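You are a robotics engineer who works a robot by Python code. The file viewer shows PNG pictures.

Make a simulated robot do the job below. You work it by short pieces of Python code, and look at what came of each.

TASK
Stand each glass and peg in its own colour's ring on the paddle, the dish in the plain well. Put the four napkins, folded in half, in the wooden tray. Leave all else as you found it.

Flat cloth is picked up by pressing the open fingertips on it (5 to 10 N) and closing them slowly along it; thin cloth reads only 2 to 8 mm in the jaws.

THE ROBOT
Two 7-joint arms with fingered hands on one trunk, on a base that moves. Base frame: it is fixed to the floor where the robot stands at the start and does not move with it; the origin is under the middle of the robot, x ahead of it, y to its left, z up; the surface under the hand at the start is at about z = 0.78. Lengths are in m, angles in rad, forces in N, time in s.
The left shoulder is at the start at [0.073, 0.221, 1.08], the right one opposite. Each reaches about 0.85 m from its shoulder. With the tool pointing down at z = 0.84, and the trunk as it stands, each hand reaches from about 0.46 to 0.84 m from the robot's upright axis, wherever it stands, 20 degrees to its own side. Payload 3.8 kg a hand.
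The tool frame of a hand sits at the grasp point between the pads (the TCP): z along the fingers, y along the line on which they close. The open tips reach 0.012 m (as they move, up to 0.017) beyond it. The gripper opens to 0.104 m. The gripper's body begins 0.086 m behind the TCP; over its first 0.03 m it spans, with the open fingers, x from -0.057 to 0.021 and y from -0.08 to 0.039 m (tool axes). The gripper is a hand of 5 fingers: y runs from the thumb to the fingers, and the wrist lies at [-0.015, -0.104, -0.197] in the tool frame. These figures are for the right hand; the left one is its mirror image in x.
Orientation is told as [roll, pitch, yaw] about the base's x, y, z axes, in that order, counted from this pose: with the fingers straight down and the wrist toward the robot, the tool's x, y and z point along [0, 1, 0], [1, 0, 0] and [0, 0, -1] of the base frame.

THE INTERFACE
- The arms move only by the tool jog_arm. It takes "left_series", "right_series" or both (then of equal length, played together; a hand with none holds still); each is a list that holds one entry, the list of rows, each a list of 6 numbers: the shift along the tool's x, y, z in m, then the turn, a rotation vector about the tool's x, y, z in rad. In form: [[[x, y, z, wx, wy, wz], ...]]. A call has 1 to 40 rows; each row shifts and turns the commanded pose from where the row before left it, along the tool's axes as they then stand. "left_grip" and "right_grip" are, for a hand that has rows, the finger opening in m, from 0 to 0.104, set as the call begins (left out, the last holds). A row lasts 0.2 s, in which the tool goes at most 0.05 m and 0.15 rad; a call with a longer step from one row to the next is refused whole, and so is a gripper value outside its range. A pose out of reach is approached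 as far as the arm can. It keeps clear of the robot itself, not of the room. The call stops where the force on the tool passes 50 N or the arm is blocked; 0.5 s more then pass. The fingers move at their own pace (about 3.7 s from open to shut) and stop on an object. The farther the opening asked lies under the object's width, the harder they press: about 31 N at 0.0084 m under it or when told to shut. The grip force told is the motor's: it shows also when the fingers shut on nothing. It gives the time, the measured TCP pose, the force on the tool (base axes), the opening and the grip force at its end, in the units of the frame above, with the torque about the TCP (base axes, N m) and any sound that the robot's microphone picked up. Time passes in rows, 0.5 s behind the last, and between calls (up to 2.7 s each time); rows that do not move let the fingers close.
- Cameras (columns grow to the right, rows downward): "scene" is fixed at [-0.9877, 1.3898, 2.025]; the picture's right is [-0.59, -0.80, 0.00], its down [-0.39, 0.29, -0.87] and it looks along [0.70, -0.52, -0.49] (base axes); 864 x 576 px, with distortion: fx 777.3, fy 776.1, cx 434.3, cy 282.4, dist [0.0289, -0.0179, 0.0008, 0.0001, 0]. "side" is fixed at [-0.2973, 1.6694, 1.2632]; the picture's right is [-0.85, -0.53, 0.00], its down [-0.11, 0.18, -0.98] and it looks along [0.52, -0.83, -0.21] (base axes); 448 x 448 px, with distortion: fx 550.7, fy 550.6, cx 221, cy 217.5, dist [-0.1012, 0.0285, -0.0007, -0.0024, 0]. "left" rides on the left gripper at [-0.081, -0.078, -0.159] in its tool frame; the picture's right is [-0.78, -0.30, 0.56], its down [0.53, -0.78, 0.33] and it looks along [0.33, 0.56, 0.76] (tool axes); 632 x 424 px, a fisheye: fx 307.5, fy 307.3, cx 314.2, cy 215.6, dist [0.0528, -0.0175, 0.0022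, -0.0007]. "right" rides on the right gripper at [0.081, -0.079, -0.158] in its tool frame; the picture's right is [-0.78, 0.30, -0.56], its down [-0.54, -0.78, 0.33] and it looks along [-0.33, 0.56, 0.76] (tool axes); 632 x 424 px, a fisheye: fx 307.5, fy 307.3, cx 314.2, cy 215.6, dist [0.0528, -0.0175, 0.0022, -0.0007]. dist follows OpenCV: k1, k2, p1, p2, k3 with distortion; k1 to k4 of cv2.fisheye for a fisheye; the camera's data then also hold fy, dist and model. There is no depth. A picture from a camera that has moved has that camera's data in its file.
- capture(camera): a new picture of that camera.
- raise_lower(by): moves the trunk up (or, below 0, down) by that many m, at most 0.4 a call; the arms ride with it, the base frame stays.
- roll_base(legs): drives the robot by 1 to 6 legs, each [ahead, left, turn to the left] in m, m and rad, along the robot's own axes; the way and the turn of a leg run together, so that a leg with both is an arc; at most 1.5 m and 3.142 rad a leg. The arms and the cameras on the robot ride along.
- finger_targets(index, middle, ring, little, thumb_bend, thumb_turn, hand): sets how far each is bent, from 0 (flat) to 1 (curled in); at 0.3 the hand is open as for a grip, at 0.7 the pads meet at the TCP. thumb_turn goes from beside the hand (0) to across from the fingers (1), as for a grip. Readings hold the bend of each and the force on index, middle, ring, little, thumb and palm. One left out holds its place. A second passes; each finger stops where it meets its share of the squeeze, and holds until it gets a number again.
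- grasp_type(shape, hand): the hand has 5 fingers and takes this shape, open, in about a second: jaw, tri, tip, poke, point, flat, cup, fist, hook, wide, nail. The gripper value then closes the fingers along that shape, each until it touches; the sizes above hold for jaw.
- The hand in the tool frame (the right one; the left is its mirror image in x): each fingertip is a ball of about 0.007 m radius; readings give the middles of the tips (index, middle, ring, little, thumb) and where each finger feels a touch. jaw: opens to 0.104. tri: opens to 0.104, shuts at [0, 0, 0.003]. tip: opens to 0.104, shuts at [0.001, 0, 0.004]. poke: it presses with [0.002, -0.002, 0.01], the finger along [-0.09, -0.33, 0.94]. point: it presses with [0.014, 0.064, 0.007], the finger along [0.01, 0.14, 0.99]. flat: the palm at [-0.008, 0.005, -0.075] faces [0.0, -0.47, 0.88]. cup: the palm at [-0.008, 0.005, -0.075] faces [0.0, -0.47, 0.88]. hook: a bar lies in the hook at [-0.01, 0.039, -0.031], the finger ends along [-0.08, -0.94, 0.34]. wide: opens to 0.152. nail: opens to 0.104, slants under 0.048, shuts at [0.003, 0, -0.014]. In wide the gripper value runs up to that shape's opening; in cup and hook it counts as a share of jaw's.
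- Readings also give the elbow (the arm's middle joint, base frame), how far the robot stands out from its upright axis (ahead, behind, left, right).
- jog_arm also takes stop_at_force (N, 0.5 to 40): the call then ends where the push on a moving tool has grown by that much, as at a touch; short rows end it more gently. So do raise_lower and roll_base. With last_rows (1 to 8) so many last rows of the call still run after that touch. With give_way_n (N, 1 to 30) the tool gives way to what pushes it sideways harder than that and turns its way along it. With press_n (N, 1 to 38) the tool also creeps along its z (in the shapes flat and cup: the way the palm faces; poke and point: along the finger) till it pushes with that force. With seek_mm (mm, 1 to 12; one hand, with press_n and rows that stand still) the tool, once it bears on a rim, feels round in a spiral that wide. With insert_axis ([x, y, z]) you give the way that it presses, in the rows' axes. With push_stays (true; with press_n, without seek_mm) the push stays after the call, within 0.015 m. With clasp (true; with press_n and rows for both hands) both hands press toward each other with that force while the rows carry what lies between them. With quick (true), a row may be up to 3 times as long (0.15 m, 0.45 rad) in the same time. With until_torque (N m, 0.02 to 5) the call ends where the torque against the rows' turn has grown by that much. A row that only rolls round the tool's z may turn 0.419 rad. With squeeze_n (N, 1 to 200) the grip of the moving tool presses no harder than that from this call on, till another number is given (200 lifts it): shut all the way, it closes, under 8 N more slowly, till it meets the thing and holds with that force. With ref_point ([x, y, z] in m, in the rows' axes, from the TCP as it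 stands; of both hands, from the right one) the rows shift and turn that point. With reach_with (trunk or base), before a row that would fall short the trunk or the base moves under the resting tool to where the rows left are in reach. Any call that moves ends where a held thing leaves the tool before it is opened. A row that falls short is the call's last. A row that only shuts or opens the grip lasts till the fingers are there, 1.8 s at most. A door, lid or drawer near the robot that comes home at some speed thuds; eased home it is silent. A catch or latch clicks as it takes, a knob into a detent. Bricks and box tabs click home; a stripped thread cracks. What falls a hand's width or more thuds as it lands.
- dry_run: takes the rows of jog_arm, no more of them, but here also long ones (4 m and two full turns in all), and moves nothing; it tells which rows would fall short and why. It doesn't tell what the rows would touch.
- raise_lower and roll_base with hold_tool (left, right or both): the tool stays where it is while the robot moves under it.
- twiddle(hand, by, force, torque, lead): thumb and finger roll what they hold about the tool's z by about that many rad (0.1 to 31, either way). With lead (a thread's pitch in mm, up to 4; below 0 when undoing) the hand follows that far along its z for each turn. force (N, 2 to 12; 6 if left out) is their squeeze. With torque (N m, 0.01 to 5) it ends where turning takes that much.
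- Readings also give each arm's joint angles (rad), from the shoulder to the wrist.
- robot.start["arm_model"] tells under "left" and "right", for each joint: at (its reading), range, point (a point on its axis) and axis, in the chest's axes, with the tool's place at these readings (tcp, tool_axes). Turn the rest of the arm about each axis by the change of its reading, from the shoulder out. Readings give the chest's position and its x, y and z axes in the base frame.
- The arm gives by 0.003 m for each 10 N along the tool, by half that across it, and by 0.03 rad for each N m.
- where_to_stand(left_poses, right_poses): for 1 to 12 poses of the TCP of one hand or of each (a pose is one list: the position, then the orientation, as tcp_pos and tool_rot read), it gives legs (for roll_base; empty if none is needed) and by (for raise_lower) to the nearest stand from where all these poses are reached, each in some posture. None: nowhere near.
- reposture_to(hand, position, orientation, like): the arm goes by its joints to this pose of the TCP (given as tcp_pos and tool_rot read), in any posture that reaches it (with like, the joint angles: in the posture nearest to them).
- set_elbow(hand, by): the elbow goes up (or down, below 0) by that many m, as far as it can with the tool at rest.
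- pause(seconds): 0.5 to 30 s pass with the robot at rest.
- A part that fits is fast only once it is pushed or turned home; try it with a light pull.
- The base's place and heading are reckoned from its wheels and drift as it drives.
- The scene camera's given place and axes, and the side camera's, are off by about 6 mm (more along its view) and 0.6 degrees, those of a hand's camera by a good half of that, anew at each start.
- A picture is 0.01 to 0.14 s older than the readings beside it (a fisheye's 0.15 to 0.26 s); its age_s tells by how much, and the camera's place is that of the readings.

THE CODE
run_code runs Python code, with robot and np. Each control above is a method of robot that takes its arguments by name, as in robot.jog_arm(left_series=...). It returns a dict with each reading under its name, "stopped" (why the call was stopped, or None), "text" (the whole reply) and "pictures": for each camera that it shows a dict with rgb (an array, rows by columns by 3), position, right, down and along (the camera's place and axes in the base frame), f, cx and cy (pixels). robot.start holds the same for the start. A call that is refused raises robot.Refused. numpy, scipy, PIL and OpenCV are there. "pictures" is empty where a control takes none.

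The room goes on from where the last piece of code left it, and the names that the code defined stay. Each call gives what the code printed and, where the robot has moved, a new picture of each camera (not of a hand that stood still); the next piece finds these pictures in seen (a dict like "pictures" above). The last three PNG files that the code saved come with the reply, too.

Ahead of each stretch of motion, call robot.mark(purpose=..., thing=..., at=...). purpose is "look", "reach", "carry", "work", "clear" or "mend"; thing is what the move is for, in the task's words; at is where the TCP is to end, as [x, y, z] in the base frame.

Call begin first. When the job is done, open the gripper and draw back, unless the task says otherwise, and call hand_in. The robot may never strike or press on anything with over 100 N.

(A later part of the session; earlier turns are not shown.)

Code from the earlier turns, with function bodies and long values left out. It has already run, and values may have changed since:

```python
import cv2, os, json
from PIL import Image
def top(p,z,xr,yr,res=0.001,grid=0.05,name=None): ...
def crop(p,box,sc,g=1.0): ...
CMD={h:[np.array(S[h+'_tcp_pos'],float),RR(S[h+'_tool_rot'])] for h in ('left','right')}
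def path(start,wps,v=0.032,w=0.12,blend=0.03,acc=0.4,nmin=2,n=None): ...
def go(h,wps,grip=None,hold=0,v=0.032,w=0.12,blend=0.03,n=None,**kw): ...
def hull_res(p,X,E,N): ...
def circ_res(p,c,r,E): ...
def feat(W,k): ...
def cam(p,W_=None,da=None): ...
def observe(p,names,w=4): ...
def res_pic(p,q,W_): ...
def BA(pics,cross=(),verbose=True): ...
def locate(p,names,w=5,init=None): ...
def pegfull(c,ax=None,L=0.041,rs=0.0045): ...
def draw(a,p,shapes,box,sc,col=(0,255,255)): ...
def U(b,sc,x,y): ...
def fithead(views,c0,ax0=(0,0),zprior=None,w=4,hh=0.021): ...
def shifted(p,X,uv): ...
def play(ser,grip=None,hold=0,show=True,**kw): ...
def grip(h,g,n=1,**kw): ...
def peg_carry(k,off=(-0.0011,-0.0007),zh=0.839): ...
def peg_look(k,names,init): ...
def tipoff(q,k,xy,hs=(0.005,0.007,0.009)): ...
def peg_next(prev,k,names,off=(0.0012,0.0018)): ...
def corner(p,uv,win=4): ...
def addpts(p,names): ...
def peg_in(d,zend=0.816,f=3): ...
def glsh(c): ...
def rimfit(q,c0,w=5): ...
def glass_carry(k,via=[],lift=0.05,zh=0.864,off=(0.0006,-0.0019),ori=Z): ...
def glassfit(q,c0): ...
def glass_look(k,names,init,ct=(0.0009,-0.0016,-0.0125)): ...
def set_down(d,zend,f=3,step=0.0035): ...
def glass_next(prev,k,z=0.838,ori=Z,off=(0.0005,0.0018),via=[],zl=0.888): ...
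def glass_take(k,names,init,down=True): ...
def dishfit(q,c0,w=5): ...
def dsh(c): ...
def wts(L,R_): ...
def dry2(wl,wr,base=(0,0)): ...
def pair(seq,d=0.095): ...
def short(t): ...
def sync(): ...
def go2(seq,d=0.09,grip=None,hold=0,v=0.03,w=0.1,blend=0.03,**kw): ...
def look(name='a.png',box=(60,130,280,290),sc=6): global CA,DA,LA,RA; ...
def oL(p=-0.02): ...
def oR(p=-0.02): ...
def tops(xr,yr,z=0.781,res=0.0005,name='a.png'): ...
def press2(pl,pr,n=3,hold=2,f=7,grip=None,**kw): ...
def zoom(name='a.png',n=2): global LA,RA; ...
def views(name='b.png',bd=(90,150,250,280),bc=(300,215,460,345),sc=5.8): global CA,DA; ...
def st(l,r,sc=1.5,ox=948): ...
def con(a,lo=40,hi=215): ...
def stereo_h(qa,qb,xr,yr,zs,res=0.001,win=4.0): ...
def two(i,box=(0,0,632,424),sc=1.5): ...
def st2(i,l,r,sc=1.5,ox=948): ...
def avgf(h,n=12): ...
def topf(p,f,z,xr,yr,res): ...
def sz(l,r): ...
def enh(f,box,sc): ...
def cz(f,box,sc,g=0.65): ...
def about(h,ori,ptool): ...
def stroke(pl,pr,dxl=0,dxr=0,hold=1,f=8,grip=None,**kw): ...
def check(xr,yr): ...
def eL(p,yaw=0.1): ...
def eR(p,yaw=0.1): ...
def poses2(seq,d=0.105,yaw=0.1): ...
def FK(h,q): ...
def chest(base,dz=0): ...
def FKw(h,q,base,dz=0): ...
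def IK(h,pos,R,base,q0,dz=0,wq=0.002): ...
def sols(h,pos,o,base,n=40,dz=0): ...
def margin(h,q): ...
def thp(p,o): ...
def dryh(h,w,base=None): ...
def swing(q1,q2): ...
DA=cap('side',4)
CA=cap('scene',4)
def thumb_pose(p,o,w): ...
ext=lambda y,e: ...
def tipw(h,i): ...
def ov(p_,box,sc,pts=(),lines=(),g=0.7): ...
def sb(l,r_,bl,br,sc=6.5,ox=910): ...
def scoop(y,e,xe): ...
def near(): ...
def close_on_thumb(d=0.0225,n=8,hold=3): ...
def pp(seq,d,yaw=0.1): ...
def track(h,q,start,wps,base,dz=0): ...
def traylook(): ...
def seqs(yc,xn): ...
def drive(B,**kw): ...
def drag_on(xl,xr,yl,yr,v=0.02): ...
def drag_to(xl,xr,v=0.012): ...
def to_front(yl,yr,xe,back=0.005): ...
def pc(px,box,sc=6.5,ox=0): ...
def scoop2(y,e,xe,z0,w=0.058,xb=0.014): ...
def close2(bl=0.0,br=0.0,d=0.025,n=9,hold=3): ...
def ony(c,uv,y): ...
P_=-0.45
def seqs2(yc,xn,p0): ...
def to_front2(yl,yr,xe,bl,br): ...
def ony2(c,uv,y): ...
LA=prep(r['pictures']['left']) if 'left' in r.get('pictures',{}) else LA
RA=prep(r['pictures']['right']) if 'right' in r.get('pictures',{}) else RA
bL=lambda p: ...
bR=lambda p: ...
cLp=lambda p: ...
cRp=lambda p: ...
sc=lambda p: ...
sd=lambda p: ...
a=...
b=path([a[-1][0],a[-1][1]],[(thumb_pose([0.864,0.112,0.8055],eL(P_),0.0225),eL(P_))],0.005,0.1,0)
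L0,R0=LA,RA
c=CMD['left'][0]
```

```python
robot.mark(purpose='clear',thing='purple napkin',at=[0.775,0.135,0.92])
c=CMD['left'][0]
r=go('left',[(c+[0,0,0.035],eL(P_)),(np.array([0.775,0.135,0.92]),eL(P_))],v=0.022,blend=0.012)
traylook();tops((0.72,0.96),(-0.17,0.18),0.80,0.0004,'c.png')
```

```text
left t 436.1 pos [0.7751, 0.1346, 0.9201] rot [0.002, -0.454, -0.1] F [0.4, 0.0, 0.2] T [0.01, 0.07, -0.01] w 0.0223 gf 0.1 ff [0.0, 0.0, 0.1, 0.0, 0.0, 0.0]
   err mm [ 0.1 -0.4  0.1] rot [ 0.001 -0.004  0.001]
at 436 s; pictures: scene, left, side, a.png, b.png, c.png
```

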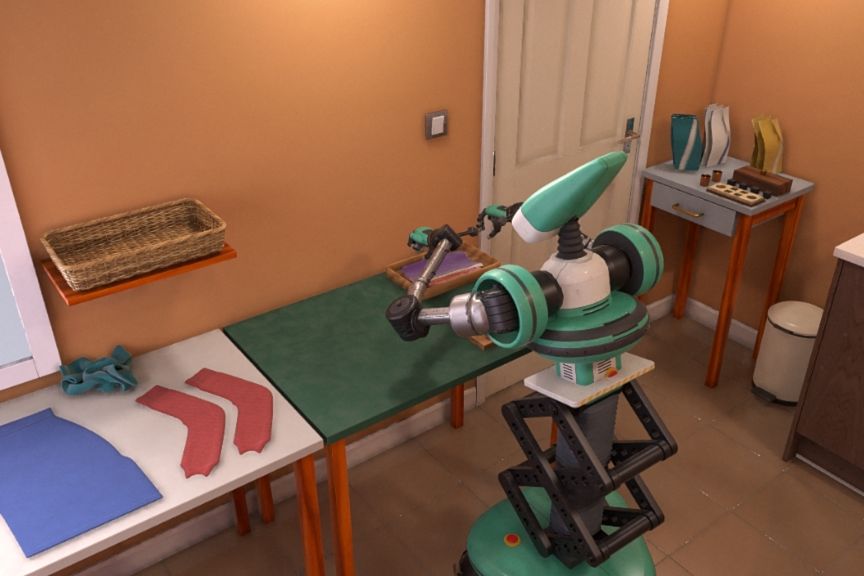

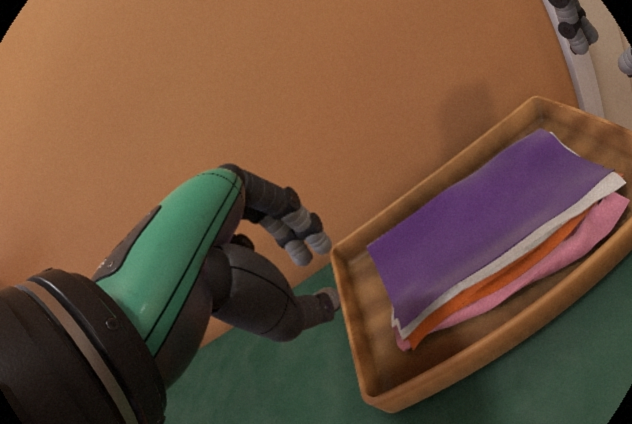

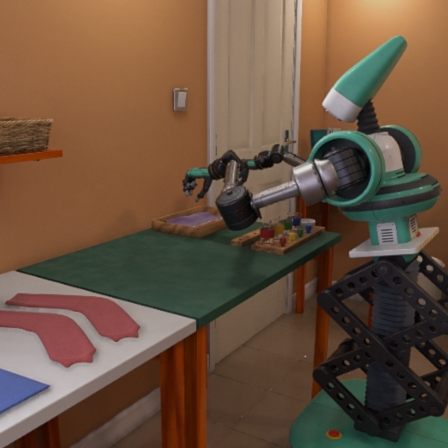

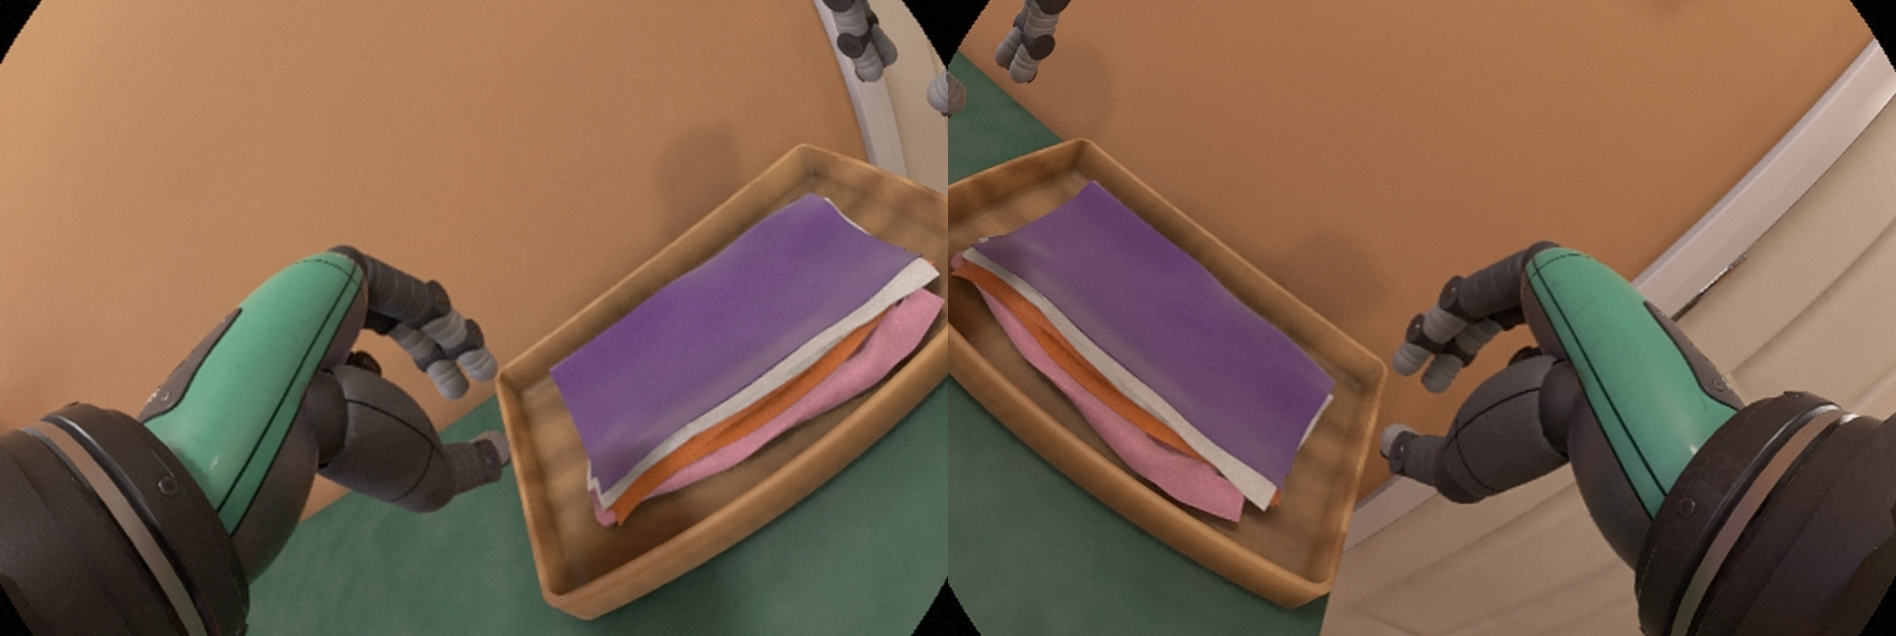

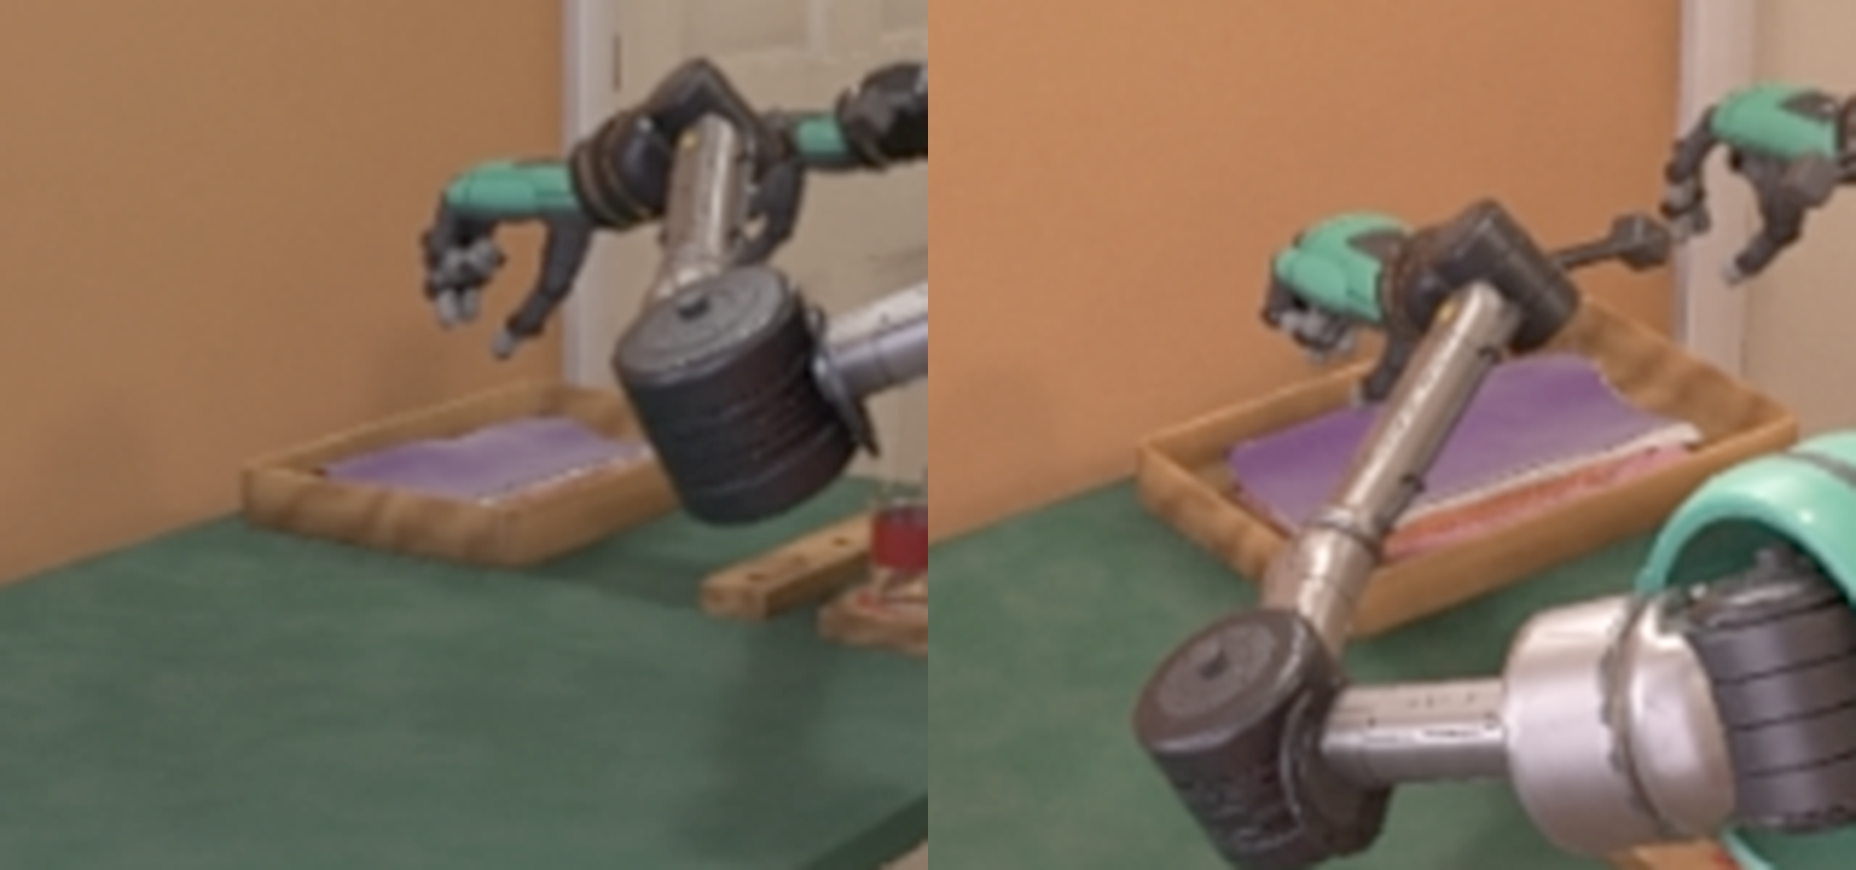

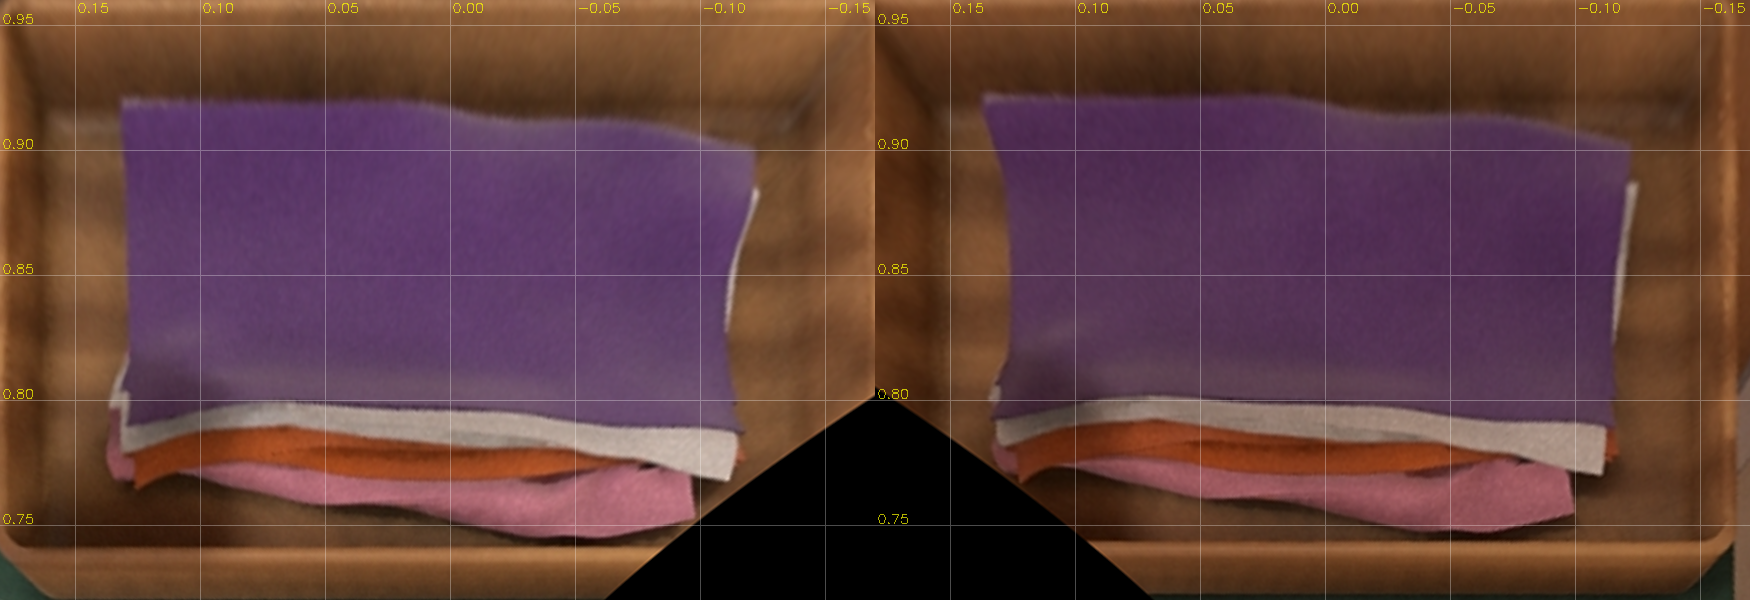

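```python
robot.mark(purpose='clear',thing='wooden tray',at=[0.36,0.135,1.0])
r=go2(([(np.array([0.74,0.14,1.0]),eL(-0.35))],[(np.array([0.74,-0.125,1.0]),eR(-0.35))]),grip=0.07,v=0.015)
if not r['stopped']: r=drive((-0.28,0.115))
look();tops((0.36,0.64),(-0.2,0.22),0.80,0.00045,'c.png')
Image.fromarray(np.hstack([crop(DA,(215,195,345,275),7,0.7),crop(CA,(430,280,560,360),7,0.7)])).save('b.png')
```

```text
left t 438.0 pos [0.7401, 0.1394, 0.9999] rot [-0.002, -0.351, -0.098] F [0.1, -0.1, 0.0] T [0.02, 0.01, 0.0] w 0.0705 gf 0.0 ff [0.0, 0.1, 0.1, 0.0, 0.1, 0.0]
right t 438.0 pos [0.7404, -0.1255, 0.9996] rot [0.0, -0.351, 0.098] F [0.3, -0.4, -0.3] T [0.04, 0.01, 0.04] w 0.0681 gf 0.1 ff [0.0, 0.0, 0.0, 0.1, 0.0, 0.0]
   err mm [ 0.1 -0.6 -0.1] rot [-0.002 -0.001  0.001]
   err mm [ 0.4 -0.5 -0.4] rot [ 0.    -0.001 -0.002]
left t 440.7 pos [0.3637, 0.1462, 1.0005] rot [0.0, -0.351, -0.085] F [-0.1, -0.3, 0.2] T [0.04, 0.01, 0.03] w 0.0705 gf 0.0 ff [0.0, 0.1, 0.0, 0.0, 0.0, 0.1]
right t 440.7 pos [0.3678, -0.1187, 1.0011] rot [0.0, -0.353, 0.111] F [0.2, -0.2, -0.1] T [0.03, -0.01, 0.03] w 0.0681 gf 0.1 ff [0.0, 0.0, 0.1, 0.1, 0.0, 0.1]
[-0.2842, 0.1127, -0.002] [0.0558, 0.433, 1.004] [-0.023, -0.303, 0.966]
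at 441 s; pictures: scene, right, left, side, a.png, c.png, b.png
```

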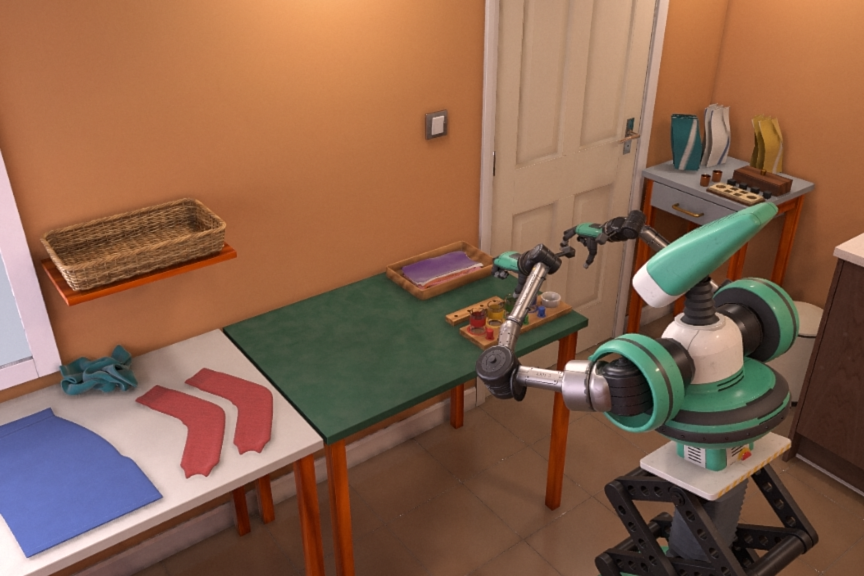

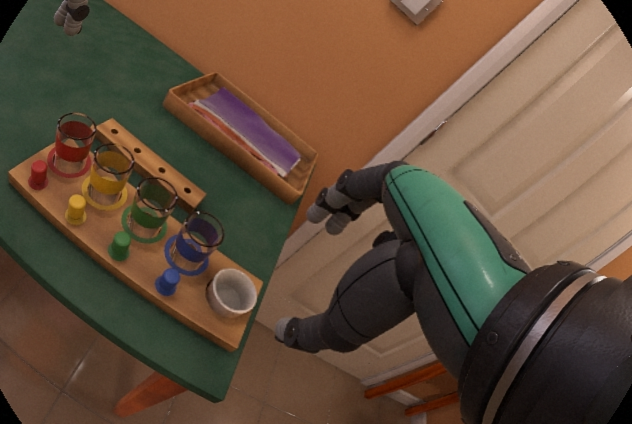

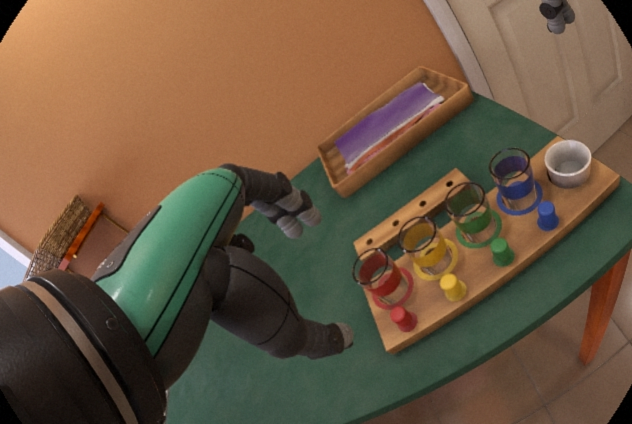

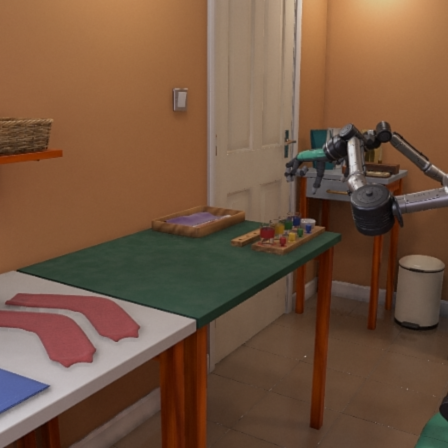

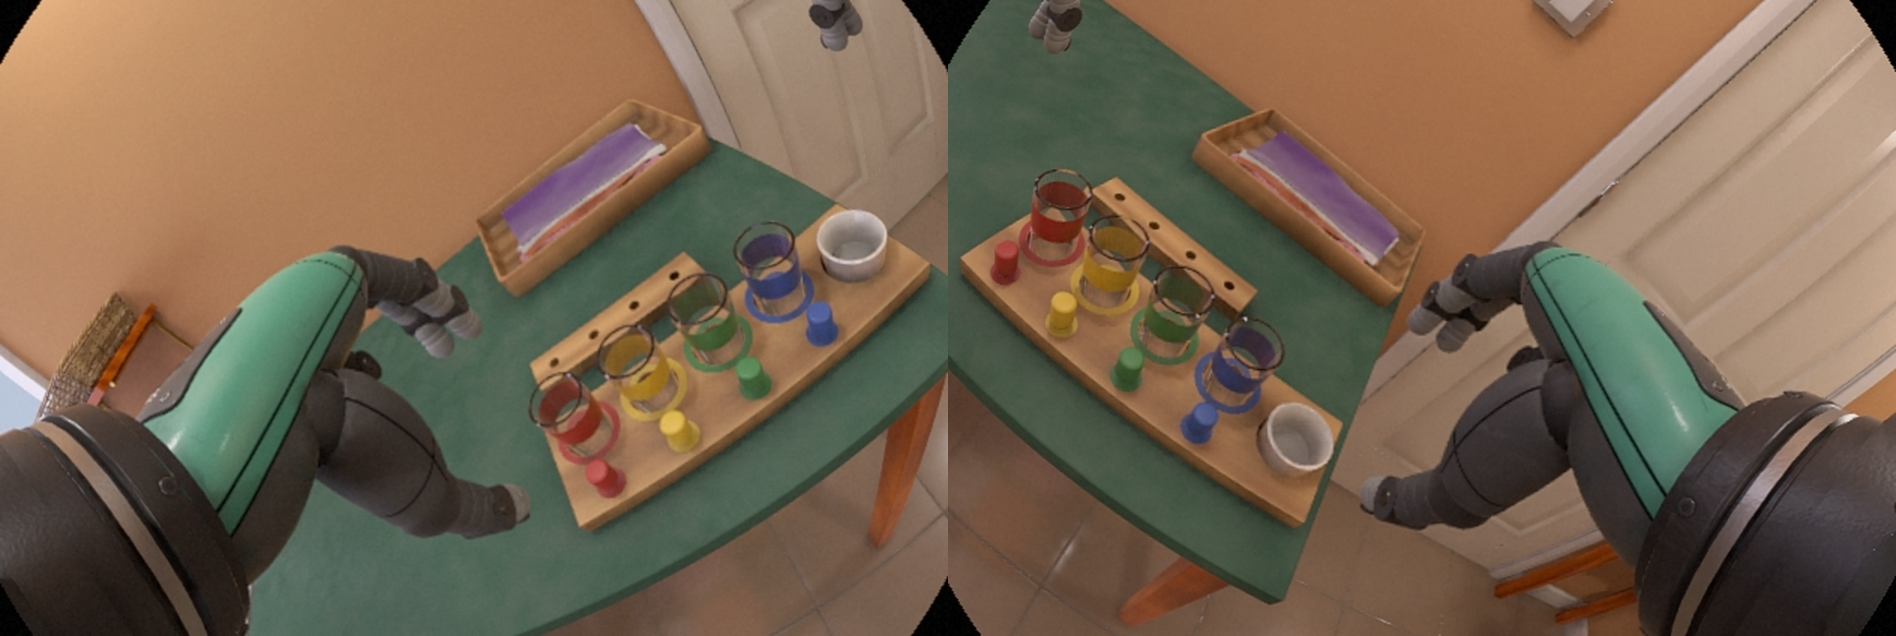

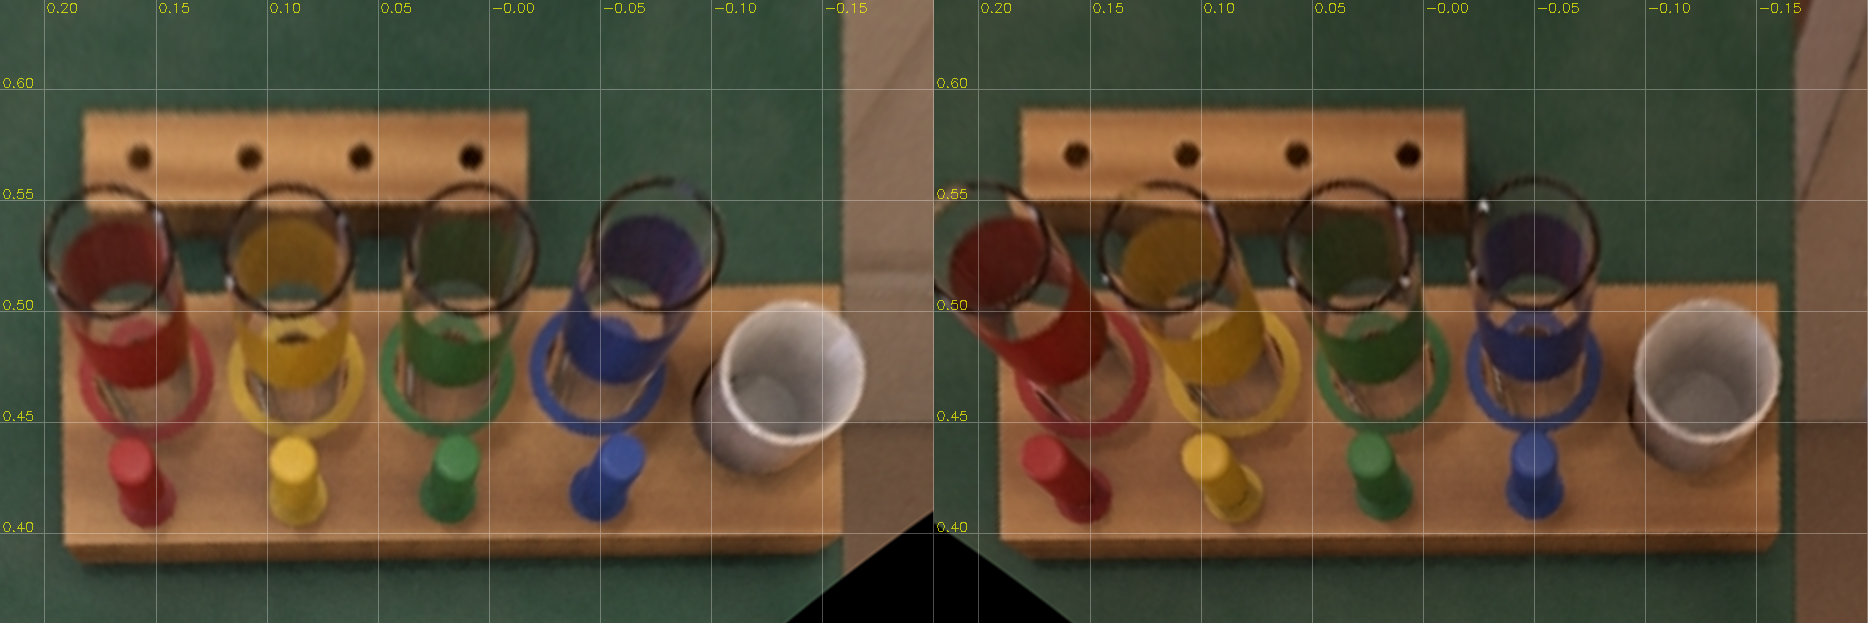

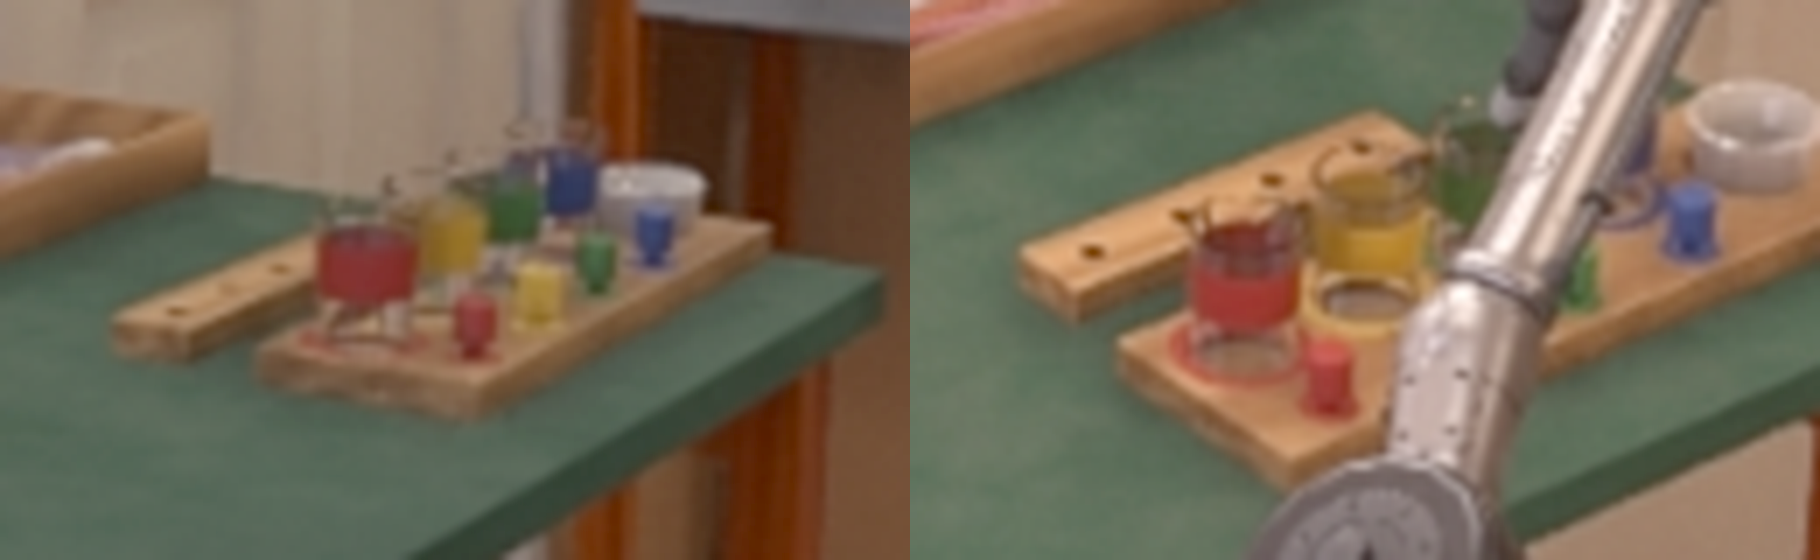

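```python
s0=robot.start['pictures']['scene']['rgb'];s1=CA['rgb']
g=lambda I:cv2.GaussianBlur(I.astype(np.float32),(0,0),1.2)
a,b=g(s0),g(s1);b*=np.median(a/(b+1),axis=(0,1))
d=np.clip(np.abs(a-b).max(-1)*5,0,255).astype(np.uint8)
Image.fromarray(np.vstack([np.hstack([s0,s1.astype(np.uint8)]),np.hstack([np.dstack([d]*3),np.zeros_like(s0)])])).save('a.png')
```

```text
at 441 s; pictures: a.png
```

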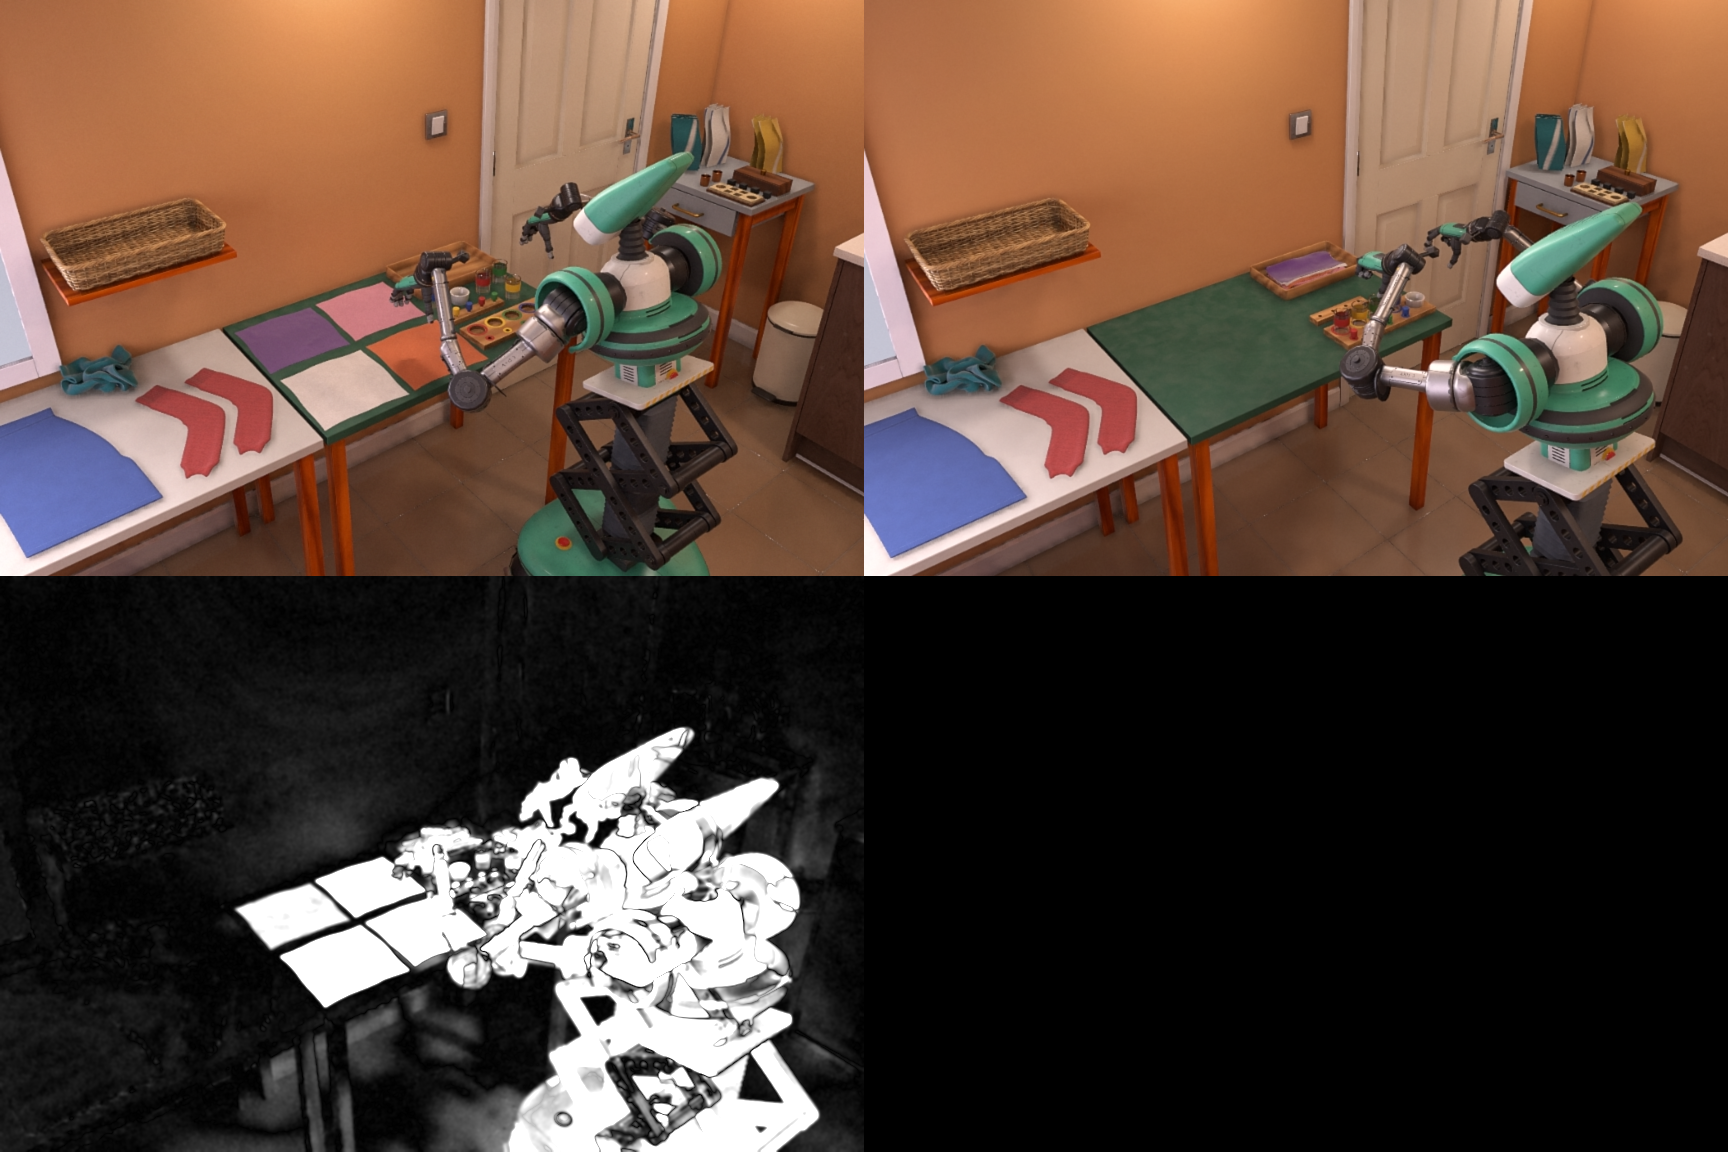

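Request:
hand_in()

```text
Handed in.
```

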